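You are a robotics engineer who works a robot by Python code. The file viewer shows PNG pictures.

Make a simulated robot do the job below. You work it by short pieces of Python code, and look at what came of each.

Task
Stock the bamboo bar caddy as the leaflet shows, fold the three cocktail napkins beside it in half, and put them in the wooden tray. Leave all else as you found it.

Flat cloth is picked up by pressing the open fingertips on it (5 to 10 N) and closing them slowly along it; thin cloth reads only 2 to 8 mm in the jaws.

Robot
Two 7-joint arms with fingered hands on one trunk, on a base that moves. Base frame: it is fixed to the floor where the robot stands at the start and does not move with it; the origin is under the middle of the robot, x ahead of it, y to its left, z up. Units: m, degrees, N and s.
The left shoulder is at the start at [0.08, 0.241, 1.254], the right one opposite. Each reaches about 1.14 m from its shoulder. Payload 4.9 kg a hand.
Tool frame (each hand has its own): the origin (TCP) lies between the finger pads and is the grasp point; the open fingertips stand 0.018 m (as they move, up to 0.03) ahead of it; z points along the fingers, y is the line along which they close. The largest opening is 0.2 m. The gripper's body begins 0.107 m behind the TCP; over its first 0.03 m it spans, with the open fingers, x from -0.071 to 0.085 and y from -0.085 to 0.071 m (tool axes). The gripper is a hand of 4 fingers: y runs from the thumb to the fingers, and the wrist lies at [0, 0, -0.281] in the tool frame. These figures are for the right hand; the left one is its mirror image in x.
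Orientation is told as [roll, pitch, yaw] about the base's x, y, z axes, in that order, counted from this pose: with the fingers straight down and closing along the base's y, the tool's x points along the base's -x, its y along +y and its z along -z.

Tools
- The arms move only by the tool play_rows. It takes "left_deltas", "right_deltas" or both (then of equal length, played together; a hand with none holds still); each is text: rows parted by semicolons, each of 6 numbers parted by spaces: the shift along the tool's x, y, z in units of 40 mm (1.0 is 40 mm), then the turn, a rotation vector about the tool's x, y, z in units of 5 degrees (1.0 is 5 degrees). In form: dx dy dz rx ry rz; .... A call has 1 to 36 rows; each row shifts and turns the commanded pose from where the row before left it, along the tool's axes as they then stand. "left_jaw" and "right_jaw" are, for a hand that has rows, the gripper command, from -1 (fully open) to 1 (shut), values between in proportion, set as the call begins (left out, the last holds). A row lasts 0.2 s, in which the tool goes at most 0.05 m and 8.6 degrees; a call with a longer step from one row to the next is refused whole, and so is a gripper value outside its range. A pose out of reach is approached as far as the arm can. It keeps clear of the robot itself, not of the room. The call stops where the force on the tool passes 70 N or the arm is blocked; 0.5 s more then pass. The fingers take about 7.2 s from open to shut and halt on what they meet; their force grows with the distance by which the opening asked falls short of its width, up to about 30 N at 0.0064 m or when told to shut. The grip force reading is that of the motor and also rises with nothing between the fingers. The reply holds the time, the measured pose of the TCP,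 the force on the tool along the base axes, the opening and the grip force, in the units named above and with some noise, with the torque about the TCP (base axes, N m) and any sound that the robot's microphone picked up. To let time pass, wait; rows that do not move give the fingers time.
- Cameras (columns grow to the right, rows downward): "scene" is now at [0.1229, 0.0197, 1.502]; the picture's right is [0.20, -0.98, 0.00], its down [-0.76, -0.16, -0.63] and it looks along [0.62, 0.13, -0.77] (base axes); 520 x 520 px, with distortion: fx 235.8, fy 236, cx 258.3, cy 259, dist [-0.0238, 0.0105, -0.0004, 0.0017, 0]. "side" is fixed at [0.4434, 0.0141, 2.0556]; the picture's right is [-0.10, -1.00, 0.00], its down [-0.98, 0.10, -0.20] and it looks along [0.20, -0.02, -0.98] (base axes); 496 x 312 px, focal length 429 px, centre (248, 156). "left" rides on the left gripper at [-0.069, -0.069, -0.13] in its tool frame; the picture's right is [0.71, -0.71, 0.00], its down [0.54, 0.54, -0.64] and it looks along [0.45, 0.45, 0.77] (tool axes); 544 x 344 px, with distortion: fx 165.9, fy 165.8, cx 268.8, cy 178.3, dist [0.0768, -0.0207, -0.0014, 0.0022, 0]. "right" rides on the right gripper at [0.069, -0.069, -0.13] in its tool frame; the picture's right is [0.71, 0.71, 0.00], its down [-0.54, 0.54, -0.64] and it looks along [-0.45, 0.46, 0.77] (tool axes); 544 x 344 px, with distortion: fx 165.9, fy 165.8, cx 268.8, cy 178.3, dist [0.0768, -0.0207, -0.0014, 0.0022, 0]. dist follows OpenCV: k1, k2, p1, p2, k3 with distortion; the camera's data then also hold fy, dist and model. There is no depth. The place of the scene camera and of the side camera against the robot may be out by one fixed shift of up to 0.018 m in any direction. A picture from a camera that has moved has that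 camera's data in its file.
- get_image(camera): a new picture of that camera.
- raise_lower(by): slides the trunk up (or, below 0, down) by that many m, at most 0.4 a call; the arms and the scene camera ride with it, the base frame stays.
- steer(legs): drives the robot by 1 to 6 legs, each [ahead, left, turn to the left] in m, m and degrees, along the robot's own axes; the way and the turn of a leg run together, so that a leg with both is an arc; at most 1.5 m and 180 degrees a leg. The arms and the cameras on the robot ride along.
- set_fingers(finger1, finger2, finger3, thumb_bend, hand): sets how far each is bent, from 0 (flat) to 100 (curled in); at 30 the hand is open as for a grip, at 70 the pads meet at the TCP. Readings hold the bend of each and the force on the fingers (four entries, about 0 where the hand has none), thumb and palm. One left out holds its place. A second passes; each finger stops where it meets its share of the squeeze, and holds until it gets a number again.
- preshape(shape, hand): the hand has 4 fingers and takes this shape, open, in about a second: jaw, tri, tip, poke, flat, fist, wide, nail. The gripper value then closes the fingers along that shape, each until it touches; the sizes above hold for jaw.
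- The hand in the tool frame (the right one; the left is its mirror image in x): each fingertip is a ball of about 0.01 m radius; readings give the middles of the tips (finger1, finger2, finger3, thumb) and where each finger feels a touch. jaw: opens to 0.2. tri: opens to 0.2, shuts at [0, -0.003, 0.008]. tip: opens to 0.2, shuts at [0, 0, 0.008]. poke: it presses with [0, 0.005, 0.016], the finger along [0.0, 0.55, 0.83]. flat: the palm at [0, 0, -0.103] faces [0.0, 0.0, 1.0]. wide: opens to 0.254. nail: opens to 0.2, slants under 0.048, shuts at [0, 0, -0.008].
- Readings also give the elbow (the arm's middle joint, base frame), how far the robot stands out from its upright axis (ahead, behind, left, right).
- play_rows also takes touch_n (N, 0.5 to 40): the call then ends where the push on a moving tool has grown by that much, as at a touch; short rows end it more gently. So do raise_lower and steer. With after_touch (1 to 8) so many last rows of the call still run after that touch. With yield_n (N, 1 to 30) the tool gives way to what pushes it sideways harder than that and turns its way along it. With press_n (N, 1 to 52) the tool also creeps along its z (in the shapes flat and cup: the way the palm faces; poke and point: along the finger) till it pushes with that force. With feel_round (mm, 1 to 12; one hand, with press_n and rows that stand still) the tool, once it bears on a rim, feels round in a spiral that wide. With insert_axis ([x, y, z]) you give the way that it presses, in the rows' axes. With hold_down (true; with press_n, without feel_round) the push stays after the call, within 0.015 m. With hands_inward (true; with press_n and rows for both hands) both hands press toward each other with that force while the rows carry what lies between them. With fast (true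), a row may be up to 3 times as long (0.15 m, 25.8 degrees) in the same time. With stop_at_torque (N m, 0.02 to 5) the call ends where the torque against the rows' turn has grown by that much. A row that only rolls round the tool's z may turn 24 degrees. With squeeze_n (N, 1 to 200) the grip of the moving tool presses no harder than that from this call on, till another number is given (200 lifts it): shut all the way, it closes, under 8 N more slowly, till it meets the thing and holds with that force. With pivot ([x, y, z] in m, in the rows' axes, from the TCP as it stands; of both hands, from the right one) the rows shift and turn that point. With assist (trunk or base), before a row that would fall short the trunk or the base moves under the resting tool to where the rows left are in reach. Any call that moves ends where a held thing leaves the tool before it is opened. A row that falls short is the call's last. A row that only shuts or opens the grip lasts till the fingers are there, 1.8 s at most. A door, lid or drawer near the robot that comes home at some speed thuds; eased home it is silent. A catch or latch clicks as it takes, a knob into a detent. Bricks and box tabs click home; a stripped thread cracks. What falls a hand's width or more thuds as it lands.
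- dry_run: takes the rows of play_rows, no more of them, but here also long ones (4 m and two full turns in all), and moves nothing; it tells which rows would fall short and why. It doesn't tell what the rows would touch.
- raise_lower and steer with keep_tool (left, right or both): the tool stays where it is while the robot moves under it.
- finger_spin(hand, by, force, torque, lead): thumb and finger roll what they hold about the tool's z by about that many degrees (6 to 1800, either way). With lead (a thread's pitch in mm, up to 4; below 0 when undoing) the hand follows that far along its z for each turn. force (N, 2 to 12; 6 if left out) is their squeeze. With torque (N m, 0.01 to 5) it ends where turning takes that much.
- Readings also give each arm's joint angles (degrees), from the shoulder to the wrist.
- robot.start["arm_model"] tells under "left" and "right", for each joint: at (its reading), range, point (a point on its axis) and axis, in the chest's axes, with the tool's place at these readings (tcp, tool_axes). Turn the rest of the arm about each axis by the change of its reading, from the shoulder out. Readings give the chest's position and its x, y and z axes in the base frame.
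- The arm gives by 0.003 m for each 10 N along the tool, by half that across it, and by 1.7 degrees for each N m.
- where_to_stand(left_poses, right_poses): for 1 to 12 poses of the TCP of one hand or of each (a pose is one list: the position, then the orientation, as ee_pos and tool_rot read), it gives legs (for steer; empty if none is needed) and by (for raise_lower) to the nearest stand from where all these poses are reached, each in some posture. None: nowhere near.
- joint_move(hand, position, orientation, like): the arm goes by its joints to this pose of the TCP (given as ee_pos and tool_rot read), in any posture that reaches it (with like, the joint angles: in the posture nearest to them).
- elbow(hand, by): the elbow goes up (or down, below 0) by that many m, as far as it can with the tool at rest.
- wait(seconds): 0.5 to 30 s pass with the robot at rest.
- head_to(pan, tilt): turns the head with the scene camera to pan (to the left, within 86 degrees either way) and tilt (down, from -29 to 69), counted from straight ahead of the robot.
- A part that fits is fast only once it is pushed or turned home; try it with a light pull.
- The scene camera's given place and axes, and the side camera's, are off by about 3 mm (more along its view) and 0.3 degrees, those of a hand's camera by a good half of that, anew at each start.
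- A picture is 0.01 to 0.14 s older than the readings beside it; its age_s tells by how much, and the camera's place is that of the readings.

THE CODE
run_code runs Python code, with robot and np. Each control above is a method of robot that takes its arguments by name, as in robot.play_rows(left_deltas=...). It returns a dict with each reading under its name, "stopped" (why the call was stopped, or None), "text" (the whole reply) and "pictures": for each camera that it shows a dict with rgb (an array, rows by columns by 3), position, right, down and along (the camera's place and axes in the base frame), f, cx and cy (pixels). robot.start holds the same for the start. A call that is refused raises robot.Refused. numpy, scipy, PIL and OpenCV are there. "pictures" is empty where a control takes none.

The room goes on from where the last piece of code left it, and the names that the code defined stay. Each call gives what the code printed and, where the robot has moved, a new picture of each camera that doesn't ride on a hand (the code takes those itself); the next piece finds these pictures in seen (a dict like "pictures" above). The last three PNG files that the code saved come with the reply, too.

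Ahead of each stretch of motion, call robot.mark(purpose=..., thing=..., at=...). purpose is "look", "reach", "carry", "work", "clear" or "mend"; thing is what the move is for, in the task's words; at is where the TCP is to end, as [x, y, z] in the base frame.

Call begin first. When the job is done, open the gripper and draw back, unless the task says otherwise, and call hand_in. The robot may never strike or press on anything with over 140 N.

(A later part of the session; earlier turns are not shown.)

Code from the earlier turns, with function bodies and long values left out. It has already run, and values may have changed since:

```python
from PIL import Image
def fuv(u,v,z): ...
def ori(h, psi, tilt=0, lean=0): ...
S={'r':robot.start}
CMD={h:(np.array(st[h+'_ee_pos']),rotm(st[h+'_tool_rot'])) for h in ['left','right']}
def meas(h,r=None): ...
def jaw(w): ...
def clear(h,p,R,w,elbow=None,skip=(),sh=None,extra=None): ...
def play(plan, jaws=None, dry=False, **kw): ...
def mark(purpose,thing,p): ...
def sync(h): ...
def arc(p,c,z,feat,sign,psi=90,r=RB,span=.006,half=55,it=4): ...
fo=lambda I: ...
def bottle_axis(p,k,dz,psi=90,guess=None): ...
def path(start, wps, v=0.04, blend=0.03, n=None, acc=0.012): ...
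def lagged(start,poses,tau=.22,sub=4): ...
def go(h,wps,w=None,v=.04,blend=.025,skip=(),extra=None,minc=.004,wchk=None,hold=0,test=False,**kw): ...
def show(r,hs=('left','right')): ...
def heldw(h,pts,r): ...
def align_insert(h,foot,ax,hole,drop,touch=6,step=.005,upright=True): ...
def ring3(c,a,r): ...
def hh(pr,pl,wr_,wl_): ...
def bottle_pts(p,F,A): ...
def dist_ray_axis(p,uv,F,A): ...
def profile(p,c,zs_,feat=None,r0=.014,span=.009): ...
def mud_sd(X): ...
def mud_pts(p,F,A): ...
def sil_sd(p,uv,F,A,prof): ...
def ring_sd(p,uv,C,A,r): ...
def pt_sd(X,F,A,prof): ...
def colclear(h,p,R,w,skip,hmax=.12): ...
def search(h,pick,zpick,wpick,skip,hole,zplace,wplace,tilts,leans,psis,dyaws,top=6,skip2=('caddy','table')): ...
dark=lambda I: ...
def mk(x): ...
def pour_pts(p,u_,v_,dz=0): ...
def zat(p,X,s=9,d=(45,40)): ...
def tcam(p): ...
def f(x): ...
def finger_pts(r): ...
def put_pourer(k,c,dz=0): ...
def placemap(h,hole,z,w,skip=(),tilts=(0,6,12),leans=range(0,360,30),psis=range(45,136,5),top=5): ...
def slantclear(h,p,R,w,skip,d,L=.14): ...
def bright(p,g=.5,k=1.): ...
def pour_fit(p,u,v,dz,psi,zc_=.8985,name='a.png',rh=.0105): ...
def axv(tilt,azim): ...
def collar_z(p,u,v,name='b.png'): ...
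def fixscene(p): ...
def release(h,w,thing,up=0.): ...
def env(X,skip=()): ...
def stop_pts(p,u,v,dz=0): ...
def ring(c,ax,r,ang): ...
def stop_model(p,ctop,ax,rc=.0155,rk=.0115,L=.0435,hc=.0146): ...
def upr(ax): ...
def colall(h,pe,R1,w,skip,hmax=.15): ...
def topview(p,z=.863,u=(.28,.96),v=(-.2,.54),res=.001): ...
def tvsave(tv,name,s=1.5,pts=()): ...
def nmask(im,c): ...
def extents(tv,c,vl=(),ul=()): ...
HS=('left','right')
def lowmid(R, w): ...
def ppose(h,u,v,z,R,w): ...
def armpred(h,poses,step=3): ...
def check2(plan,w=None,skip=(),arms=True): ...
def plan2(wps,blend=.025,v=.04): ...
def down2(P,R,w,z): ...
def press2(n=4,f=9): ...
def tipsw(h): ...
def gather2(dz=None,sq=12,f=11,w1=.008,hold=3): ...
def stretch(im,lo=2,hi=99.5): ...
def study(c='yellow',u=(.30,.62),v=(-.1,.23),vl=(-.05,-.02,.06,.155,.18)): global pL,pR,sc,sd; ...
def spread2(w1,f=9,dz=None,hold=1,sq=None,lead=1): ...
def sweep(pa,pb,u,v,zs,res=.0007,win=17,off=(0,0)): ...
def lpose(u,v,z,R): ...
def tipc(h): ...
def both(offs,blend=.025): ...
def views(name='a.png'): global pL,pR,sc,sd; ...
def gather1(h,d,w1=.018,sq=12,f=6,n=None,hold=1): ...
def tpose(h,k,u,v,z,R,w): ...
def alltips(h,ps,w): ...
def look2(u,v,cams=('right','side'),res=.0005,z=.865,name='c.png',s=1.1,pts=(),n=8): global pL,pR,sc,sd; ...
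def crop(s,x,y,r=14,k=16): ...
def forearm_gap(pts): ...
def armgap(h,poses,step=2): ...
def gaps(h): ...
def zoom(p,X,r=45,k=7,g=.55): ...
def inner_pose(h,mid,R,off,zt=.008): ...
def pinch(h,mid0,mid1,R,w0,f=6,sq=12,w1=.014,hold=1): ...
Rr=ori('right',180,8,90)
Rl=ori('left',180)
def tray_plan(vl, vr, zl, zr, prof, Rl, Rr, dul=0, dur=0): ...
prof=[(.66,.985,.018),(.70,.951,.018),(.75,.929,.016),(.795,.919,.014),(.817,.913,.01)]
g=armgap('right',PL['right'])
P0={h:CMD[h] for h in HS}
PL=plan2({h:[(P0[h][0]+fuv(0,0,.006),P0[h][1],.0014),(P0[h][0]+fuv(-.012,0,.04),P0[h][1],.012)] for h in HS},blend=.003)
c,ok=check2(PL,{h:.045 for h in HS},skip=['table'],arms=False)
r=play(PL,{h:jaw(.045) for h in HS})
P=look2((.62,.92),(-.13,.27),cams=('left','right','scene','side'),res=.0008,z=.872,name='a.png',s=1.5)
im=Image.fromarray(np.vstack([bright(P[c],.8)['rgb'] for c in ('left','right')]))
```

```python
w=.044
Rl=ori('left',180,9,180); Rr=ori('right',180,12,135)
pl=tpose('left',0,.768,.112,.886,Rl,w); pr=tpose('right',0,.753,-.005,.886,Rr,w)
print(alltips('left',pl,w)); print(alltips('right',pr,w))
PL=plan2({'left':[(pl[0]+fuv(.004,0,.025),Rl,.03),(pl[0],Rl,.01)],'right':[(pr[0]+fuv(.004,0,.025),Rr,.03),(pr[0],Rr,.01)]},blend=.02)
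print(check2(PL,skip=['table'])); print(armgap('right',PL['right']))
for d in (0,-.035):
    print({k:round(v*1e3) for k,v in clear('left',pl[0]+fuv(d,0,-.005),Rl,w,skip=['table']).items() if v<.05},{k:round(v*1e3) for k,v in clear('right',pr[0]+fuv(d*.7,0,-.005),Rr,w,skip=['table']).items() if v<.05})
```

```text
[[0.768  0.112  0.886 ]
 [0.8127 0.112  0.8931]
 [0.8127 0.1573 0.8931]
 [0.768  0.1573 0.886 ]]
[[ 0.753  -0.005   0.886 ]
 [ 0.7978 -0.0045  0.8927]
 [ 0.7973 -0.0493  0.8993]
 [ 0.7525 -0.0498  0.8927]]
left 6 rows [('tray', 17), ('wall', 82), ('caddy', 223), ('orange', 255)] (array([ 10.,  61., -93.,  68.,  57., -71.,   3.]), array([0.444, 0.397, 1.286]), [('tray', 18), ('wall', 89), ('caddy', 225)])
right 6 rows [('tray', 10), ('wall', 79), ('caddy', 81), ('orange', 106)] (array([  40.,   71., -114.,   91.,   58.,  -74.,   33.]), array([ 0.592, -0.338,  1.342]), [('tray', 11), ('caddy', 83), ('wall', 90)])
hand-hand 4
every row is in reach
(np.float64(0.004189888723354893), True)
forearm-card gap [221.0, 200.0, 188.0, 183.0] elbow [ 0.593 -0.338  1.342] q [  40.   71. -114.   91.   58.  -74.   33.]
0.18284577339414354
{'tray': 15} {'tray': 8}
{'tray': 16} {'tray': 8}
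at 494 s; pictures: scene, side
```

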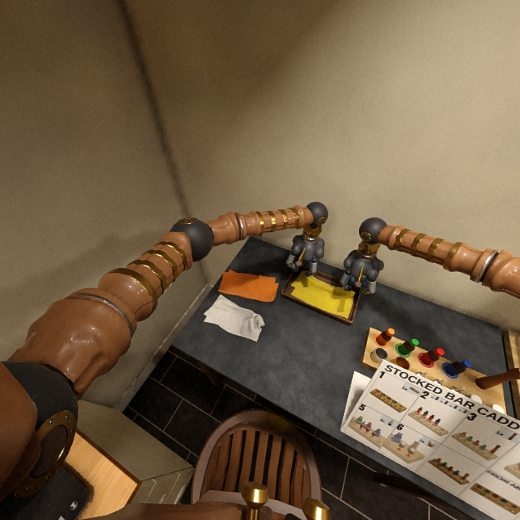

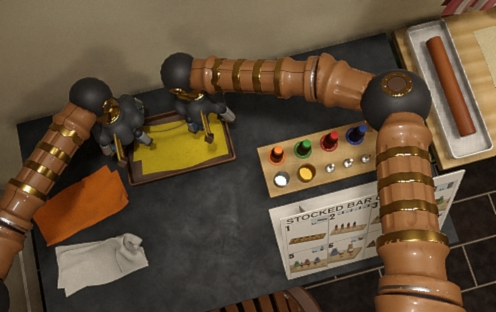

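```python
Rl=ori('left',180,9,175); Rr=ori('right',180,11,145)
pl=tpose('left',0,.768,.120,.886,Rl,w); pr=tpose('right',0,.753,-.005,.886,Rr,w)
print(alltips('left',pl,w)); print(alltips('right',pr,w))
PL=plan2({'left':[(pl[0]+fuv(.004,0,.025),Rl,.03),(pl[0],Rl,.01)],'right':[(pr[0]+fuv(.004,0,.025),Rr,.03),(pr[0],Rr,.01)]},blend=.02)
c,ok=check2(PL,skip=['table'])
if ok and c>.006 and armgap('right',PL['right'])>.02:
    mark('reach','yellow napkin',pl[0])
    r=play(PL); show(r)
    for h in HS: print(h,tipsw(h).round(4))
```

```text
[[0.768  0.12   0.886 ]
 [0.8127 0.12   0.8931]
 [0.8128 0.1653 0.8924]
 [0.768  0.1653 0.8854]]
[[ 0.753  -0.005   0.886 ]
 [ 0.7977 -0.0046  0.8931]
 [ 0.7973 -0.0496  0.898 ]
 [ 0.7526 -0.05    0.891 ]]
left 6 rows [('tray', 12), ('wall', 82), ('caddy', 232), ('orange', 264)] (array([ 11.,  61., -93.,  68.,  57., -70.,   2.]), array([0.44 , 0.405, 1.284]), [('tray', 14), ('wall', 89), ('caddy', 233)])
right 6 rows [('tray', 8), ('caddy', 78), ('wall', 79), ('orange', 104)] (array([  42.,   71., -113.,   92.,   57.,  -73.,   32.]), array([ 0.587, -0.349,  1.339]), [('tray', 10), ('caddy', 79), ('wall', 90)])
hand-hand 18
every row is in reach
forearm-card gap [220.0, 195.0, 183.0, 177.0] elbow [ 0.587 -0.349  1.339] q [  42.   71. -114.   92.   57.  -73.   32.]
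t 495.4 stopped: 
left uvz [0.7893 0.1437 0.897 ] err [ 0.   0.9 -0.1] [ 0.2 -0.1  0.1] F [0.4, -0.4, 0.6] w 0.0444 ff [0.0, 0.1, 0.0, 0.0, 0.1, 0.0]
   q [11.4, 61.2, -93.2, 69.0, 57.3, -70.7, 3.0] elbow [0.438 0.41  1.286]
right uvz [ 0.7739 -0.0257  0.9002] err [-0.1  0.7  0.3] [ 0.2  0.2 -0.4] F [0.5, 0.3, 2.3] w 0.0442 ff [0.0, 0.1, 0.0, 0.0, 0.0, 0.0]
   q [41.8, 72.0, -114.5, 93.2, 58.2, -71.9, 33.0] elbow [ 0.587 -0.349  1.349]
left [[0.7687 0.1217 0.886 ]
 [0.8131 0.1218 0.8927]
 [0.8133 0.1661 0.8907]
 [0.7689 0.1665 0.8851]]
right [[ 0.7529 -0.0036  0.8865]
 [ 0.7975 -0.0041  0.8929]
 [ 0.7974 -0.0485  0.8979]
 [ 0.753  -0.0491  0.8913]]
at 495 s; pictures: scene, side
```

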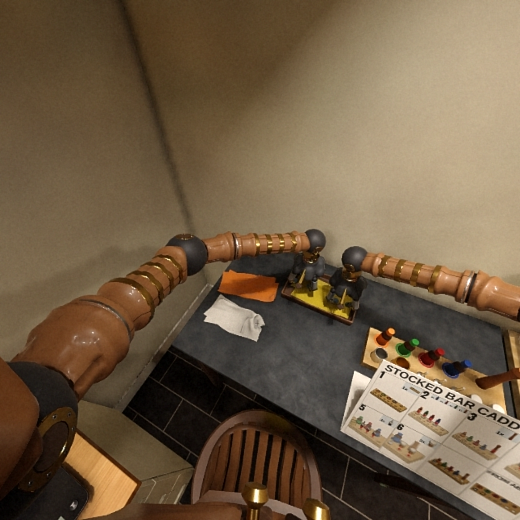

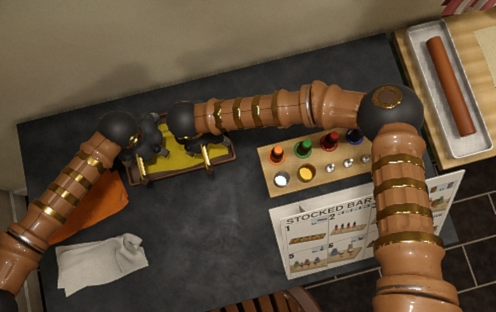

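```python
mark('work','yellow napkin',CMD['left'][0]+fuv(0,0,-.006))
for h in HS: sync(h)
r=play({h:[CMD[h]]*3 for h in HS},press_n=3); show(r)
for h in HS: print(h,tipsw(h).round(4))
P=look2((.62,.92),(-.13,.27),cams=('left','right'),res=.0006,z=.870,name='a.png',s=1.2)
```

```text
t 496.1 stopped: 
left uvz [0.7894 0.1434 0.8947] err [0. 0. 0.] [0. 0. 0.] F [-1.3, 0.6, 0.6] w 0.0444 ff [0.0, 0.0, 0.0, 0.1, 0.1, 0.0]
   q [11.2, 61.1, -93.2, 68.7, 57.3, -70.6, 2.8] elbow [0.438 0.409 1.285]
right uvz [ 0.7738 -0.0255  0.8998] err [0. 0. 0.] [0. 0. 0.] F [0.3, 0.5, 2.6] w 0.0442 ff [0.1, 0.0, 0.0, 0.0, 0.0, 0.0]
   q [41.8, 71.9, -114.5, 93.1, 58.2, -71.9, 33.0] elbow [ 0.588 -0.348  1.349]
left [[0.7687 0.1214 0.8837]
 [0.8132 0.1214 0.8904]
 [0.8133 0.1658 0.8884]
 [0.7689 0.1662 0.8828]]
right [[ 0.7527 -0.0034  0.8861]
 [ 0.7974 -0.004   0.8925]
 [ 0.7972 -0.0484  0.8975]
 [ 0.7528 -0.0489  0.8909]]
at 496 s; pictures: scene, side, a.png
```

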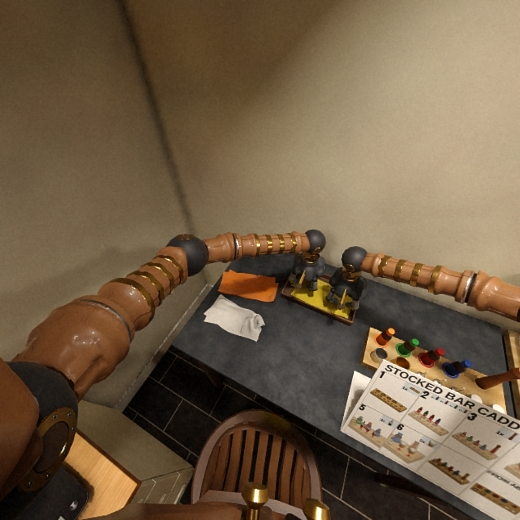

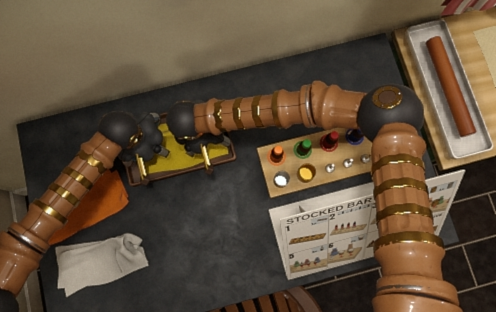

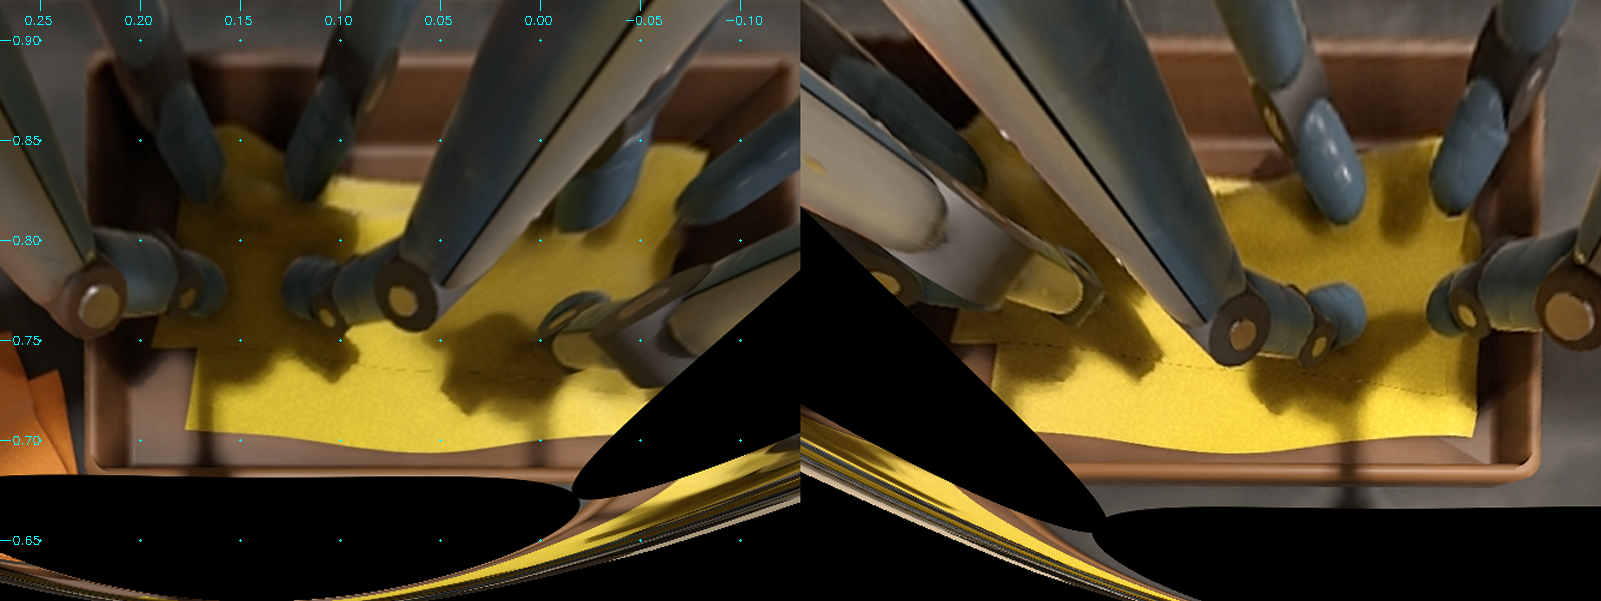

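```python
for h in HS: sync(h)
dz={'left':-.0035,'right':-.0065}
r=play({h:[(CMD[h][0]+[0,0,dz[h]*s],CMD[h][1]) for s in (.5,1)] for h in HS}); show(r)
for h in HS: print(h,tipsw(h).round(4))
```

```text
t 496.9 stopped: 
left uvz [0.7889 0.1435 0.8908] err [-0.5  0.1 -0.4] [ 0.  -0.1 -0. ] F [-1.7, -0.4, 1.9] w 0.0444 ff [0.0, 0.0, 0.0, 0.1, 0.0, 0.1]
   q [11.1, 60.8, -93.2, 68.3, 57.1, -70.3, 2.7] elbow [0.437 0.408 1.283]
right uvz [ 0.7739 -0.026   0.8926] err [ 0.2 -0.4 -0.7] [ 0.1  0.  -0. ] F [-0.7, -0.2, 2.7] w 0.0442 ff [0.1, 0.0, 0.1, 0.0, 0.1, 0.1]
   q [41.7, 71.3, -114.7, 92.4, 57.7, -71.5, 32.8] elbow [ 0.586 -0.346  1.344]
left [[0.7682 0.1215 0.8798]
 [0.8127 0.1216 0.8865]
 [0.8129 0.1659 0.8844]
 [0.7684 0.1664 0.8789]]
right [[ 0.7529 -0.0039  0.8789]
 [ 0.7975 -0.0045  0.8853]
 [ 0.7973 -0.0489  0.8903]
 [ 0.7529 -0.0493  0.8838]]
at 497 s; pictures: scene, side
```

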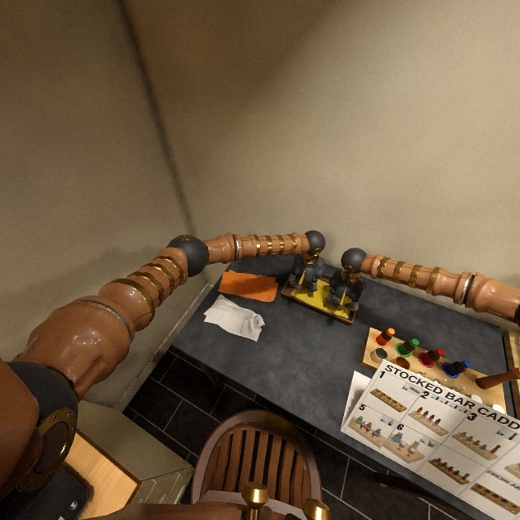

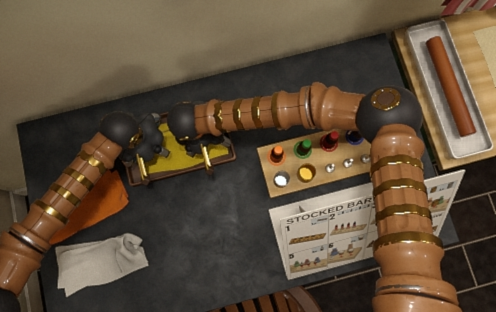

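```python
for h in HS: sync(h)
r=play({h:[CMD[h]]*3 for h in HS},press_n=5.5); show(r)
for h in HS: print(h,tipsw(h).round(4))
```

```text
t 497.7 stopped: 
left uvz [0.7896 0.1437 0.89  ] err [0. 0. 0.] [0. 0. 0.] F [-1.3, -0.6, 2.5] w 0.0446 ff [0.0, 0.1, 0.1, 0.1, 0.0, 0.0]
   q [10.9, 60.8, -93.1, 67.9, 57.2, -70.2, 2.5] elbow [0.437 0.406 1.283]
right uvz [ 0.7736 -0.026   0.892 ] err [0. 0. 0.] [0. 0. 0.] F [-0.5, -0.2, 3.6] w 0.0442 ff [0.1, 0.0, 0.0, 0.0, 0.0, 0.0]
   q [41.7, 71.3, -114.8, 92.3, 57.7, -71.4, 32.7] elbow [ 0.586 -0.346  1.344]
left [[0.769  0.1217 0.879 ]
 [0.8134 0.1218 0.8857]
 [0.8136 0.1661 0.8837]
 [0.7692 0.1666 0.8781]]
right [[ 0.7521 -0.0046  0.8791]
 [ 0.7972 -0.0045  0.8847]
 [ 0.797  -0.0489  0.8897]
 [ 0.7526 -0.0494  0.8831]]
at 498 s; pictures: scene, side
```

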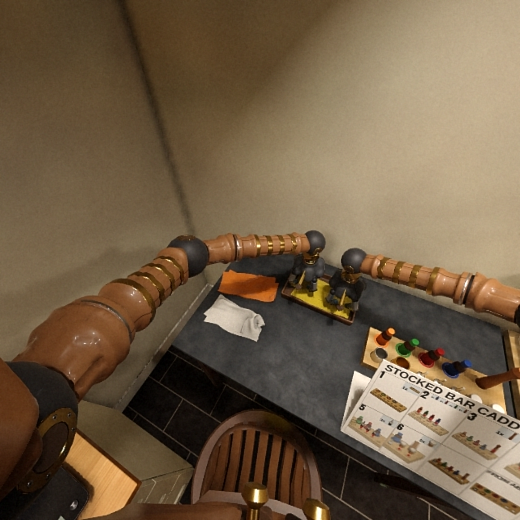

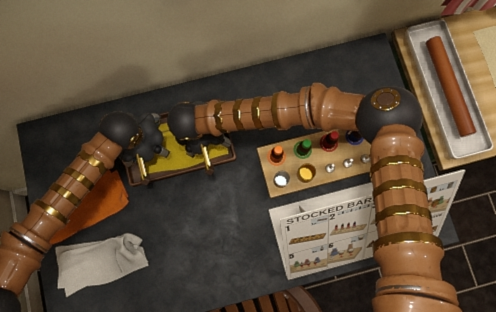

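```python
for h in HS: sync(h)
D={'left':fuv(-.022,-.004,0),'right':fuv(-.014,-.002,0)}
mark('work','yellow napkin',CMD['left'][0]+fuv(-.04,-.008,0))
r=play({h:[(CMD[h][0]+D[h]*s+[0,0,-.0007],CMD[h][1]) for s in (0,.15,.4,.65,.87,1)] for h in HS},press_n=5.5); show(r)
for h in HS: print(h,tipsw(h).round(4))
P=look2((.62,.92),(-.13,.27),cams=('left','right'),res=.0006,z=.868,name='a.png',s=1.2)
```

```text
t 499.4 stopped: 
left uvz [0.7698 0.1393 0.8887] err [0. 0. 0.] [0. 0. 0.] F [4.6, 1.8, 8.1] w 0.0444 ff [0.0, 0.0, 0.0, 0.0, 0.0, 0.0]
   q [12.8, 59.8, -94.1, 72.1, 55.3, -71.4, 5.0] elbow [0.43  0.416 1.277]
right uvz [ 0.7605 -0.0278  0.8904] err [0. 0. 0.] [0. 0. 0.] F [2.7, 1.0, 6.6] w 0.044 ff [0.0, 0.0, 0.1, 0.0, 0.0, 0.0]
   q [42.7, 70.9, -115.3, 94.3, 56.6, -71.8, 34.0] elbow [ 0.582 -0.353  1.34 ]
left [[0.7492 0.1173 0.8776]
 [0.7936 0.1173 0.8844]
 [0.7939 0.1616 0.8825]
 [0.7506 0.1605 0.8787]]
right [[ 0.7411 -0.007   0.8787]
 [ 0.7842 -0.0063  0.8832]
 [ 0.784  -0.0507  0.888 ]
 [ 0.7396 -0.0512  0.8815]]
at 499 s; pictures: scene, side, a.png
```

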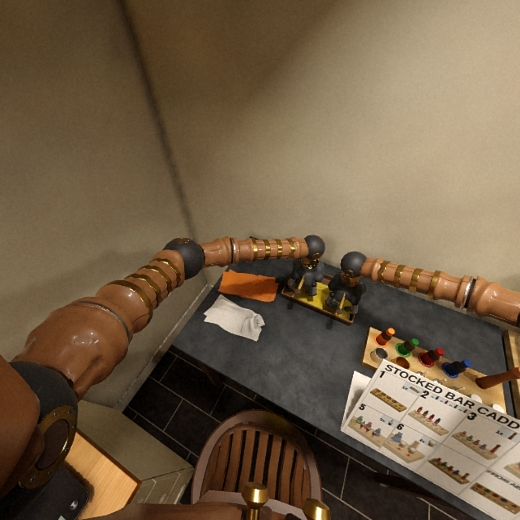

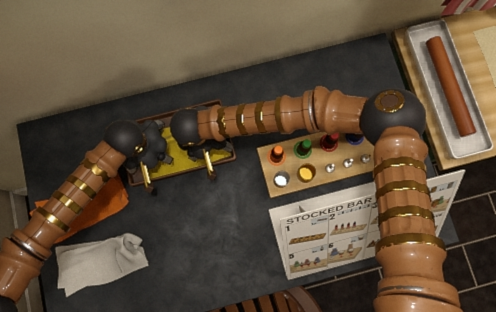

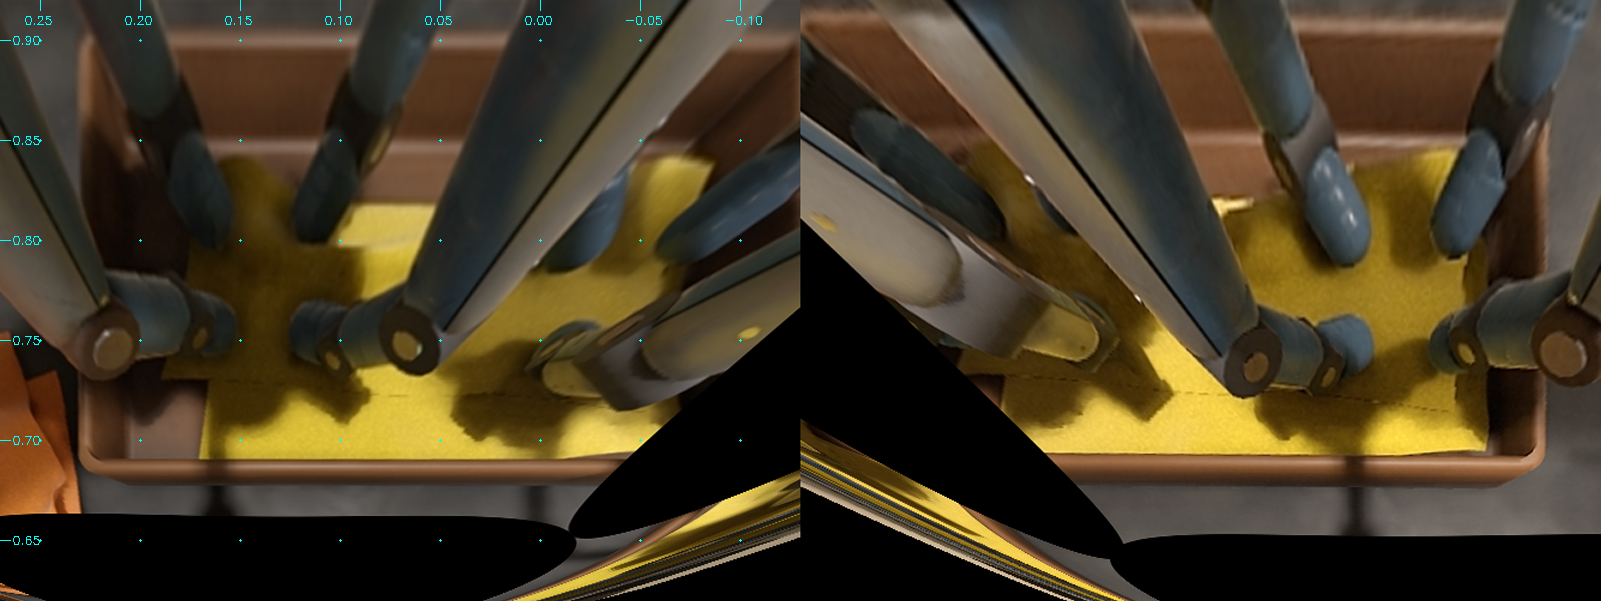

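```python
for h in HS: sync(h)
D={'left':fuv(.021,.004,0),'right':fuv(.012,.003,0)}
mark('mend','yellow napkin',CMD['left'][0]+D['left'])
r=play({h:[(CMD[h][0]+D[h]*s+[0,0,-.001],CMD[h][1]) for s in (.15,.4,.65,.87,1)] for h in HS},press_n=6); show(r)
for h in HS: print(h,tipsw(h).round(4))
P=look2((.62,.92),(-.13,.27),cams=('left','right'),res=.0006,z=.868,name='a.png',s=1.2)
```

```text
t 500.9 stopped: 
left uvz [0.7884 0.1427 0.891 ] err [0. 0. 0.] [0. 0. 0.] F [-2.0, -0.4, 6.4] w 0.0448 ff [0.0, 0.1, 0.0, 0.1, 0.1, 0.0]
   q [10.5, 60.4, -92.3, 67.4, 56.9, -70.9, 2.1] elbow [0.438 0.403 1.282]
right uvz [ 0.7713 -0.0251  0.893 ] err [0. 0. 0.] [0. 0. 0.] F [-0.4, -3.2, 8.2] w 0.044 ff [0.0, 0.1, 0.0, 0.1, 0.1, 0.0]
   q [41.9, 70.9, -114.3, 92.3, 57.8, -71.7, 32.2] elbow [ 0.585 -0.347  1.341]
left [[0.7678 0.1207 0.88  ]
 [0.8123 0.1209 0.8865]
 [0.8123 0.1652 0.8846]
 [0.7657 0.1681 0.8782]]
right [[ 0.7476 -0.0038  0.8774]
 [ 0.7949 -0.0036  0.8856]
 [ 0.7948 -0.048   0.8905]
 [ 0.7503 -0.0485  0.8842]]
at 501 s; pictures: scene, side, a.png
```

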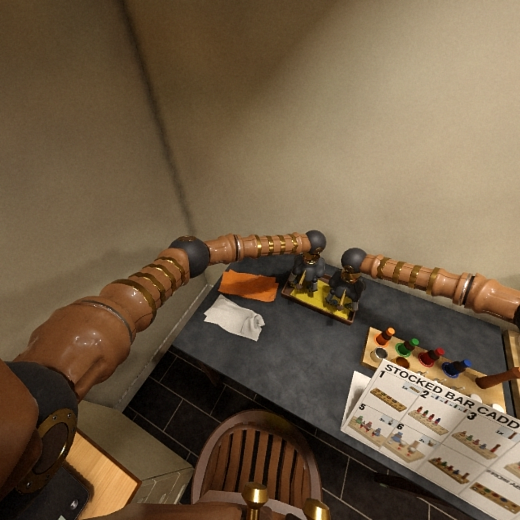

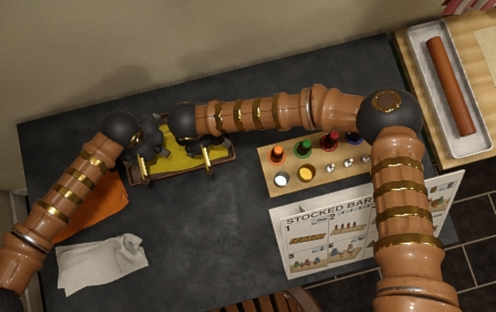

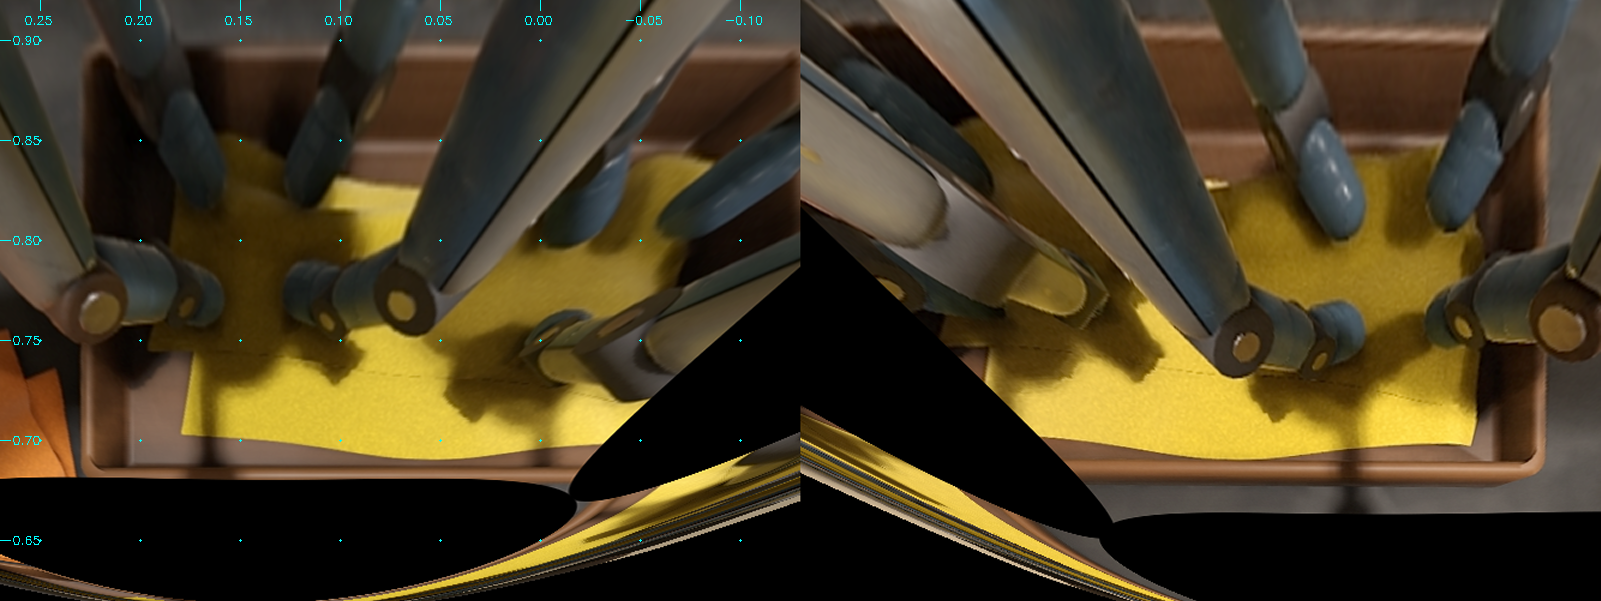

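```python
Rl2=ori('left',180,9,181)
D={'left':fuv(-.016,-.004,0),'right':fuv(-.008,-.002,0)}
Z={'left':.8908,'right':.8927}; RR={'left':Rl2,'right':Rr}
for h in HS: sync(h)
mark('work','yellow napkin',CMD['left'][0]+fuv(-.035,-.008,0))
pl={}
for h in HS:
    p0=meas(h)[0].copy(); p0[2]=Z[h]
    pl[h]=[(p0+D[h]*s,RR[h]) for s in (.15,.4,.7,1)]
r=play(pl); show(r)
for h in HS: print(h,tipsw(h).round(4))
P=look2((.62,.92),(-.13,.27),cams=('left','right'),res=.0006,z=.868,name='a.png',s=1.2)
```

```text
t 502.3 stopped: 
left uvz [0.7734 0.14   0.8897] err [ 0.7  1.4 -1.1] [-0.4  0.2  0.2] F [0.5, 0.2, 3.8] w 0.0442 ff [0.0, 0.0, 0.1, 0.0, 0.1, 0.0]
   q [12.6, 59.6, -93.7, 72.0, 54.1, -71.6, 5.2] elbow [0.43  0.414 1.275]
right uvz [ 0.7643 -0.0263  0.8922] err [ 0.9  1.  -0.5] [-0.2 -0.1  0.5] F [2.3, -0.8, 7.6] w 0.044 ff [0.0, 0.0, 0.0, 0.1, 0.0, 0.0]
   q [42.6, 70.6, -114.8, 94.1, 56.0, -72.2, 34.8] elbow [ 0.582 -0.352  1.339]
left [[0.7529 0.1181 0.8782]
 [0.7973 0.1181 0.8855]
 [0.7975 0.1625 0.884 ]
 [0.7531 0.1616 0.8784]]
right [[ 0.7456 -0.0037  0.8786]
 [ 0.7883 -0.0051  0.8852]
 [ 0.7875 -0.0495  0.8901]
 [ 0.7432 -0.0494  0.8831]]
at 502 s; pictures: scene, side, a.png
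```

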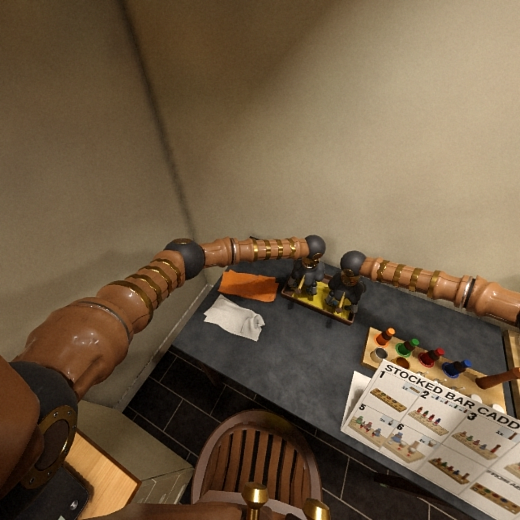

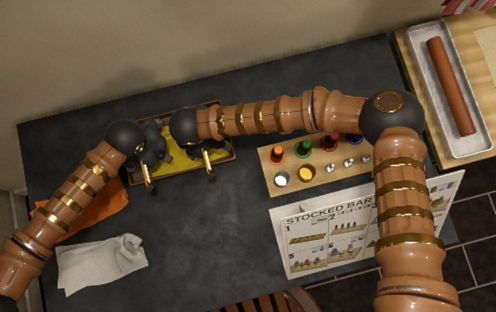

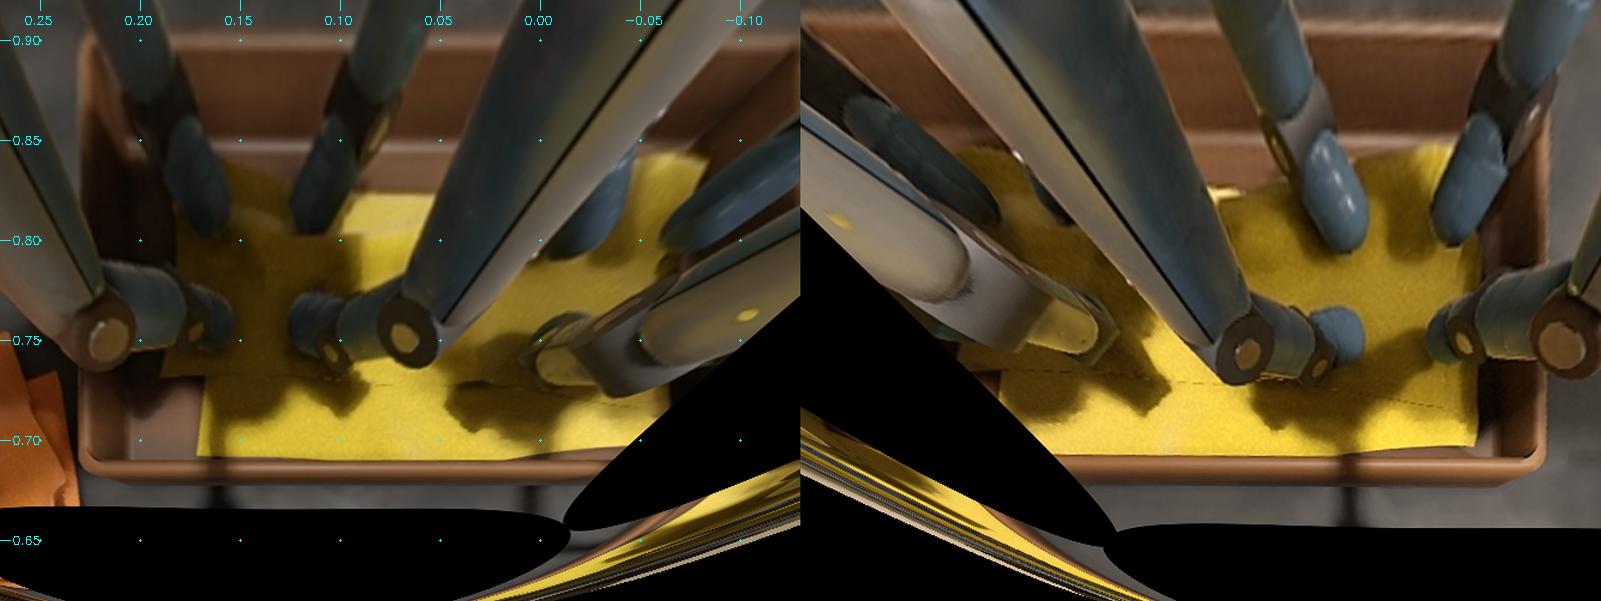

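```python
for h in HS: sync(h)
D={'left':fuv(.018,.000,0),'right':fuv(.007,.000,0)}
mark('mend','yellow napkin',CMD['left'][0]+D['left'])
r=play({h:[(CMD[h][0]+D[h]*s+[0,0,-.0008],CMD[h][1]) for s in (.15,.4,.7,1)] for h in HS},press_n=5.5); show(r)
w=.058; Rl3=ori('left',180,8,215)
pl=tpose('left',0,.760,.183,.892,Rl3,w); print(alltips('left',pl,w))
for d in (0,-.04): print({k:round(v*1e3) for k,v in clear('left',pl[0]+fuv(d,0,-.014),Rl3,w,skip=['table']).items() if v<.05})
P=look2((.62,.92),(-.13,.27),cams=('left','right'),res=.0006,z=.868,name='a.png',s=1.2)
```

```text
t 503.6 stopped: 
left uvz [0.7903 0.1387 0.8905] err [0. 0. 0.] [0. 0. 0.] F [-1.7, -0.1, 3.2] w 0.0438 ff [0.1, 0.0, 0.0, 0.0, 0.0, 0.0]
   q [10.1, 60.1, -92.0, 67.6, 55.5, -71.1, 2.8] elbow [0.437 0.4   1.28 ]
right uvz [ 0.7692 -0.0266  0.8933] err [0. 0. 0.] [0. 0. 0.] F [-0.4, -1.7, 5.7] w 0.044 ff [0.0, 0.0, 0.1, 0.0, 0.0, 0.0]
   q [42.3, 70.7, -114.4, 93.2, 56.7, -72.1, 33.7] elbow [ 0.582 -0.35   1.34 ]
[[0.76   0.183  0.892 ]
 [0.8148 0.1827 0.8983]
 [0.8145 0.2377 0.9027]
 [0.7597 0.238  0.8964]]
{'tray': 9}
{'tray': 5}
at 504 s; pictures: scene, side, a.png
```

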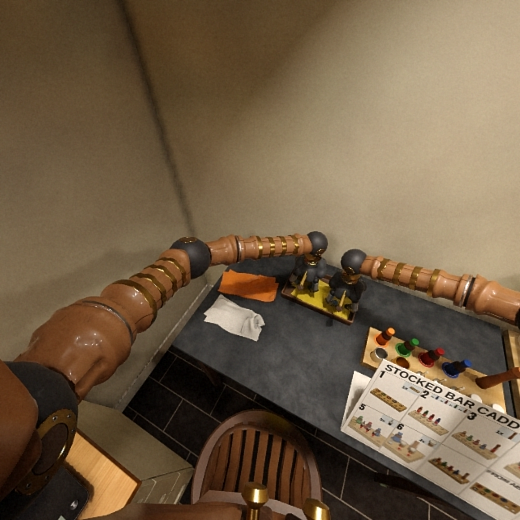

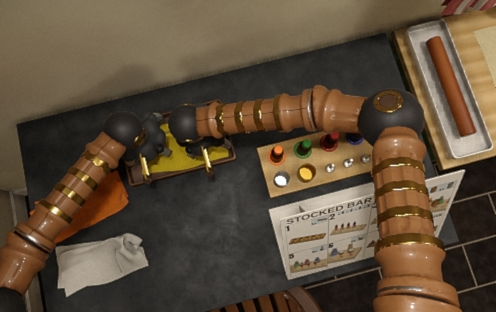

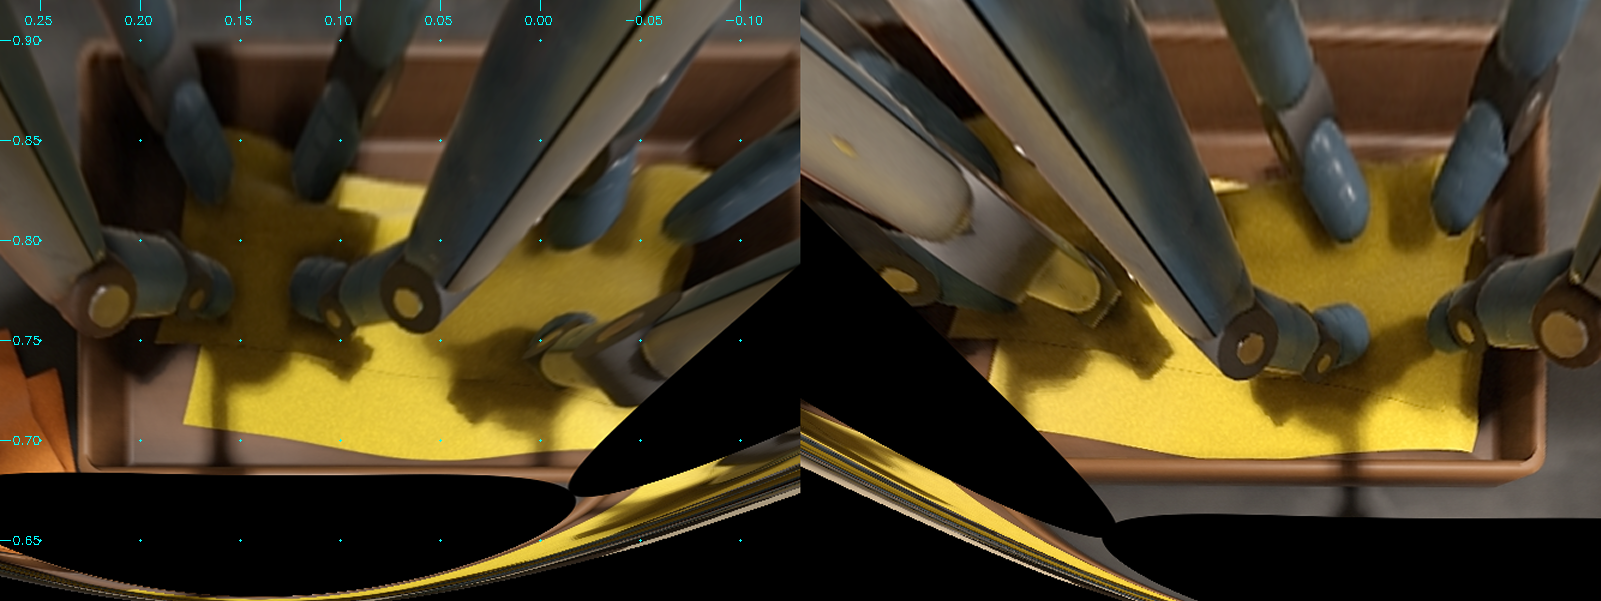

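```python
pl=tpose('left',0,.757,.1825,.884,Rl3,w)
for h in HS: sync(h)
a=meas('left')[0]; b=meas('right')[0]
PL=plan2({'left':[(a+fuv(0,0,.046),Rl2,.025),(pl[0]+fuv(0,0,.040),Rl3,.03),(pl[0],Rl3,.014)],'right':[(b+fuv(0,0,.04),Rr,.02),(b+fuv(-.04,.015,.075),ori('right',180,0,0),.03)]},blend=.02)
c,ok=check2(PL,{'left':w},skip=['table'])
if ok and c>.003 and armgap('right',PL['right'])>.02:
    mark('reach','yellow napkin',pl[0])
    r=play(PL,{'left':jaw(w)}); show(r)
    print(tipsw('left').round(4))
    P=look2((.66,.88),(.05,.27),cams=('left','right'),res=.0004,z=.868,name='a.png',s=1.3,pts=[fuv(*tipsw('left')[0][:2],.868)])
```

```text
left 9 rows [('tray', 10), ('wall', 109), ('caddy', 226), ('orange', 258)] (array([ 14.,  62., -94.,  68.,  57., -75.,  -1.]), array([0.433, 0.427, 1.29 ]), [('tray', 3), ('wall', 112), ('caddy', 230)])
right 9 rows [('tray', 5), ('caddy', 74), ('orange', 102), ('orange_s', 105)] (array([  46.,   74., -108.,  100.,   70.,  -76.,   29.]), array([ 0.581, -0.382,  1.363]), [('tray', 10), ('caddy', 78), ('orange', 103)])
hand-hand 14
every row is in reach
forearm-card gap [178.0, 191.0, 199.0, 201.0, 201.0, 201.0] elbow [ 0.581 -0.382  1.364] q [  46.   74. -108.  100.   70.  -76.   29.]
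t 506.1 stopped: 
left uvz [0.7835 0.21   0.895 ] err [-0.   0.8 -2.3] [-0.5 -0.2 -0. ] F [-1.1, 1.1, -0.7] w 0.0588 ff [0.1, 0.1, 0.0, 0.0, 0.1, 0.1]
   q [15.3, 61.0, -93.5, 69.5, 55.3, -75.0, -0.1] elbow [0.427 0.434 1.286]
right uvz [ 0.7296 -0.0111  0.9662] err [ 0.3  0.6 -2.1] [-0.  -0.5 -0.1] F [1.1, -2.4, 0.3] w 0.0442 ff [0.0, 0.0, 0.1, 0.0, 0.0, 0.0]
   q [46.6, 73.6, -108.5, 100.8, 69.1, -76.0, 29.7] elbow [ 0.578 -0.381  1.366]
[[0.757  0.1829 0.8819]
 [0.8119 0.1829 0.888 ]
 [0.8121 0.2377 0.8919]
 [0.7563 0.2381 0.8857]]
at 506 s; pictures: scene, side, a.png
```

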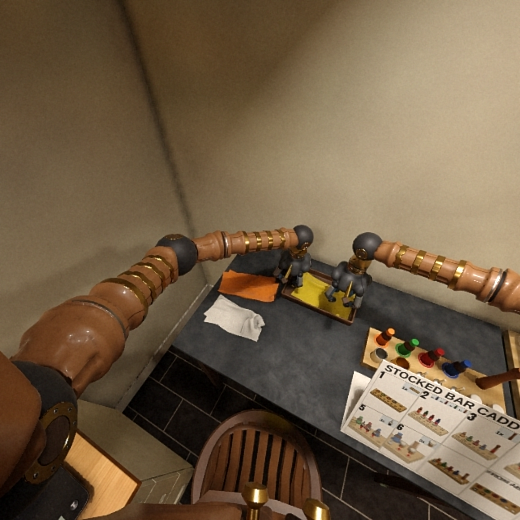

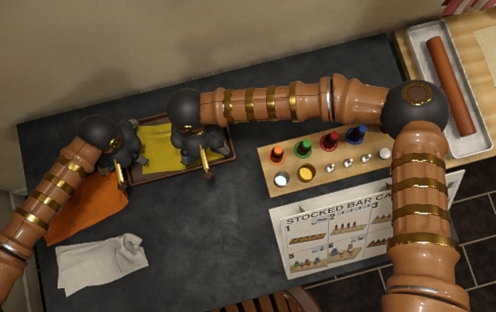

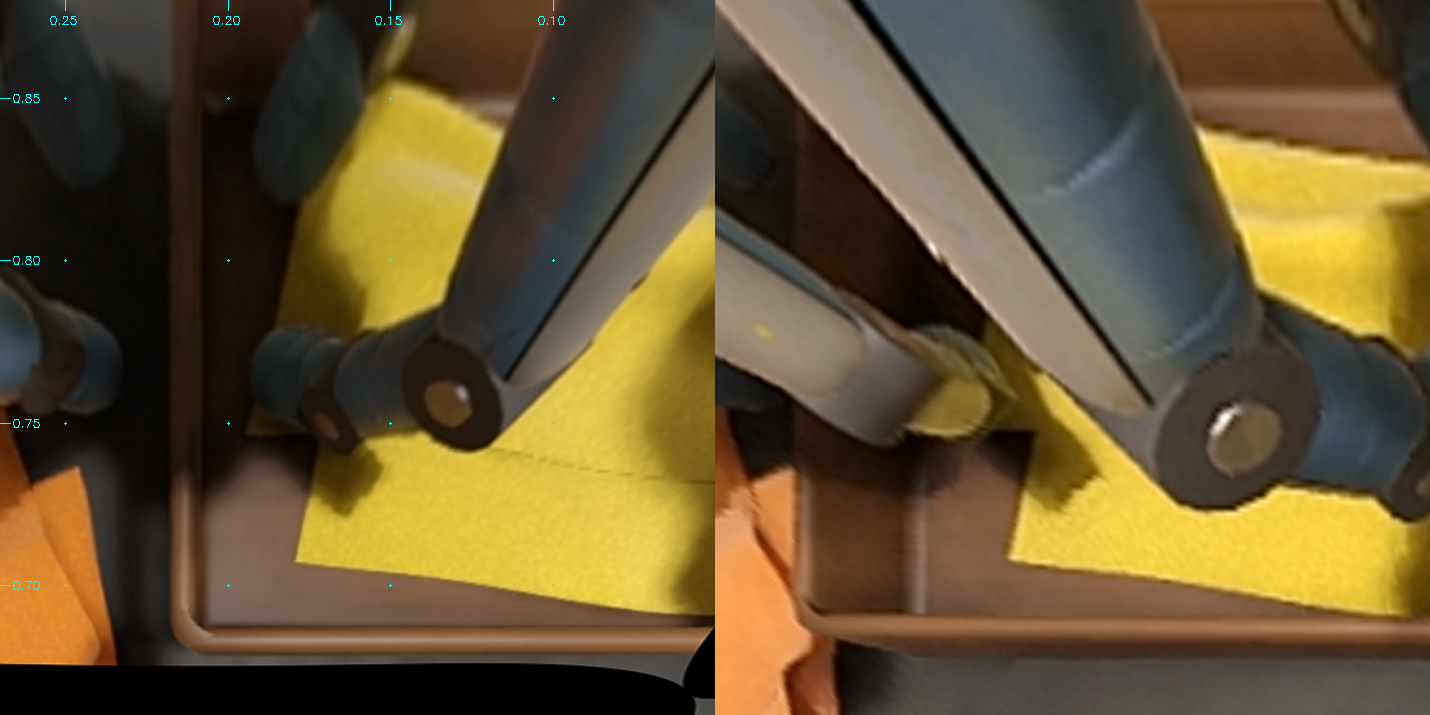

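```python
sync('left'); p,R=meas('left'); R=Rl3
mark('work','yellow napkin',p+fuv(-.037,.001,-.005))
r=play({'left':[(p+[0,0,-.002],R),(p+[0,0,-.004],R),(p+[0,0,-.0045],R),(p+[0,0,-.0045],R)]},press_n=6); show(r,('left',)); print(tipsw('left').round(4))
if r['left_wrist_force'][2]>3.5:
    p,R=CMD['left']
    r=play({'left':[(p+fuv(-.038,.0015,0)*s+[0,0,-.0015],R) for s in (.06,.2,.36,.52,.68,.84,.95,1)]},press_n=6); show(r,('left',)); print(tipsw('left').round(4))
P=look2((.62,.92),(-.13,.27),cams=('left','right'),res=.0006,z=.868,name='a.png',s=1.2)
```

```text
t 507.4 stopped: 
left uvz [0.7831 0.2092 0.8888] err [0. 0. 0.] [0. 0. 0.] F [-1.0, -0.8, 7.6] w 0.0584 ff [0.7, 0.0, 0.0, 0.0, 0.0, 0.1]
   q [14.5, 60.6, -93.2, 67.8, 55.6, -74.8, -1.0] elbow [0.428 0.428 1.284]
[[0.7592 0.184  0.877 ]
 [0.8114 0.1821 0.8816]
 [0.8118 0.2369 0.8856]
 [0.756  0.2375 0.8798]]
t 509.5 stopped: 
left uvz [0.7468 0.2111 0.8898] err [0. 0. 0.] [0. 0. 0.] F [1.4, 0.7, 7.4] w 0.0586 ff [0.5, 0.1, 0.1, 0.0, 0.1, 0.0]
   q [19.4, 59.2, -95.4, 76.6, 52.5, -77.4, 3.3] elbow [0.408 0.455 1.272]
[[0.7214 0.1856 0.8767]
 [0.7752 0.1841 0.8824]
 [0.7753 0.239  0.8868]
 [0.7195 0.2393 0.8809]]
at 510 s; pictures: scene, side, a.png
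```

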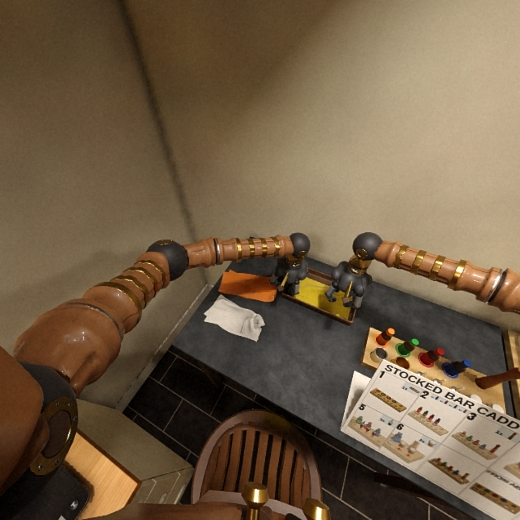

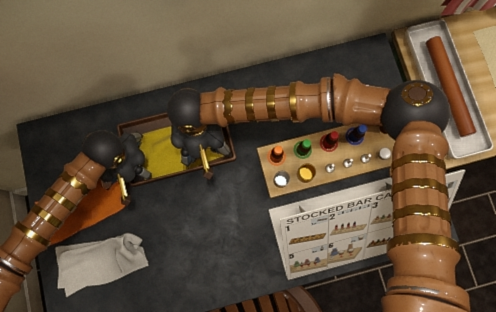

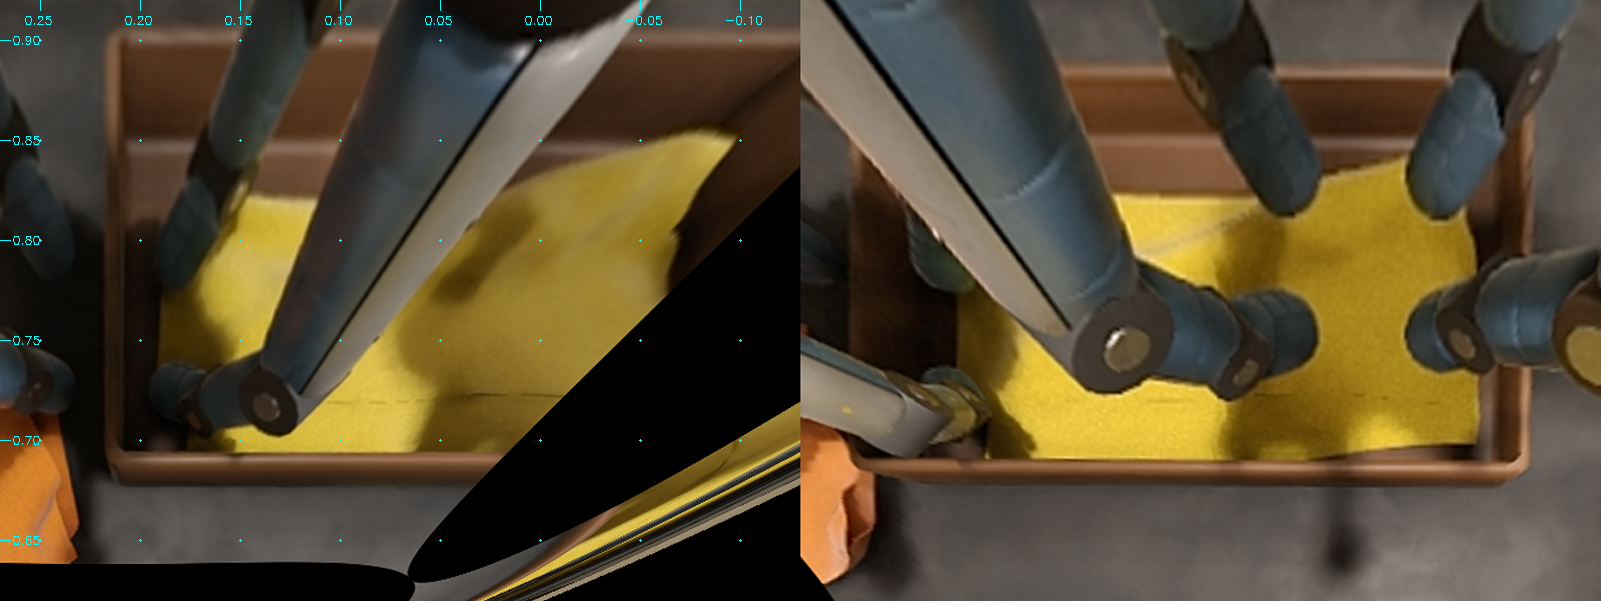

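```python
P=look2((.65,.88),(-.1,.24),cams=('left','right','side','scene'),res=.0005,z=.868,name='a.png',s=1.2)
im=Image.fromarray(np.vstack([bright(P[c],.8)['rgb'][40:220,20:520] for c in ('left','right')])); im.resize((int(im.width*3),int(im.height*3)),Image.LANCZOS).save('b.png')
```

```text
at 510 s; pictures: a.png, b.png
```

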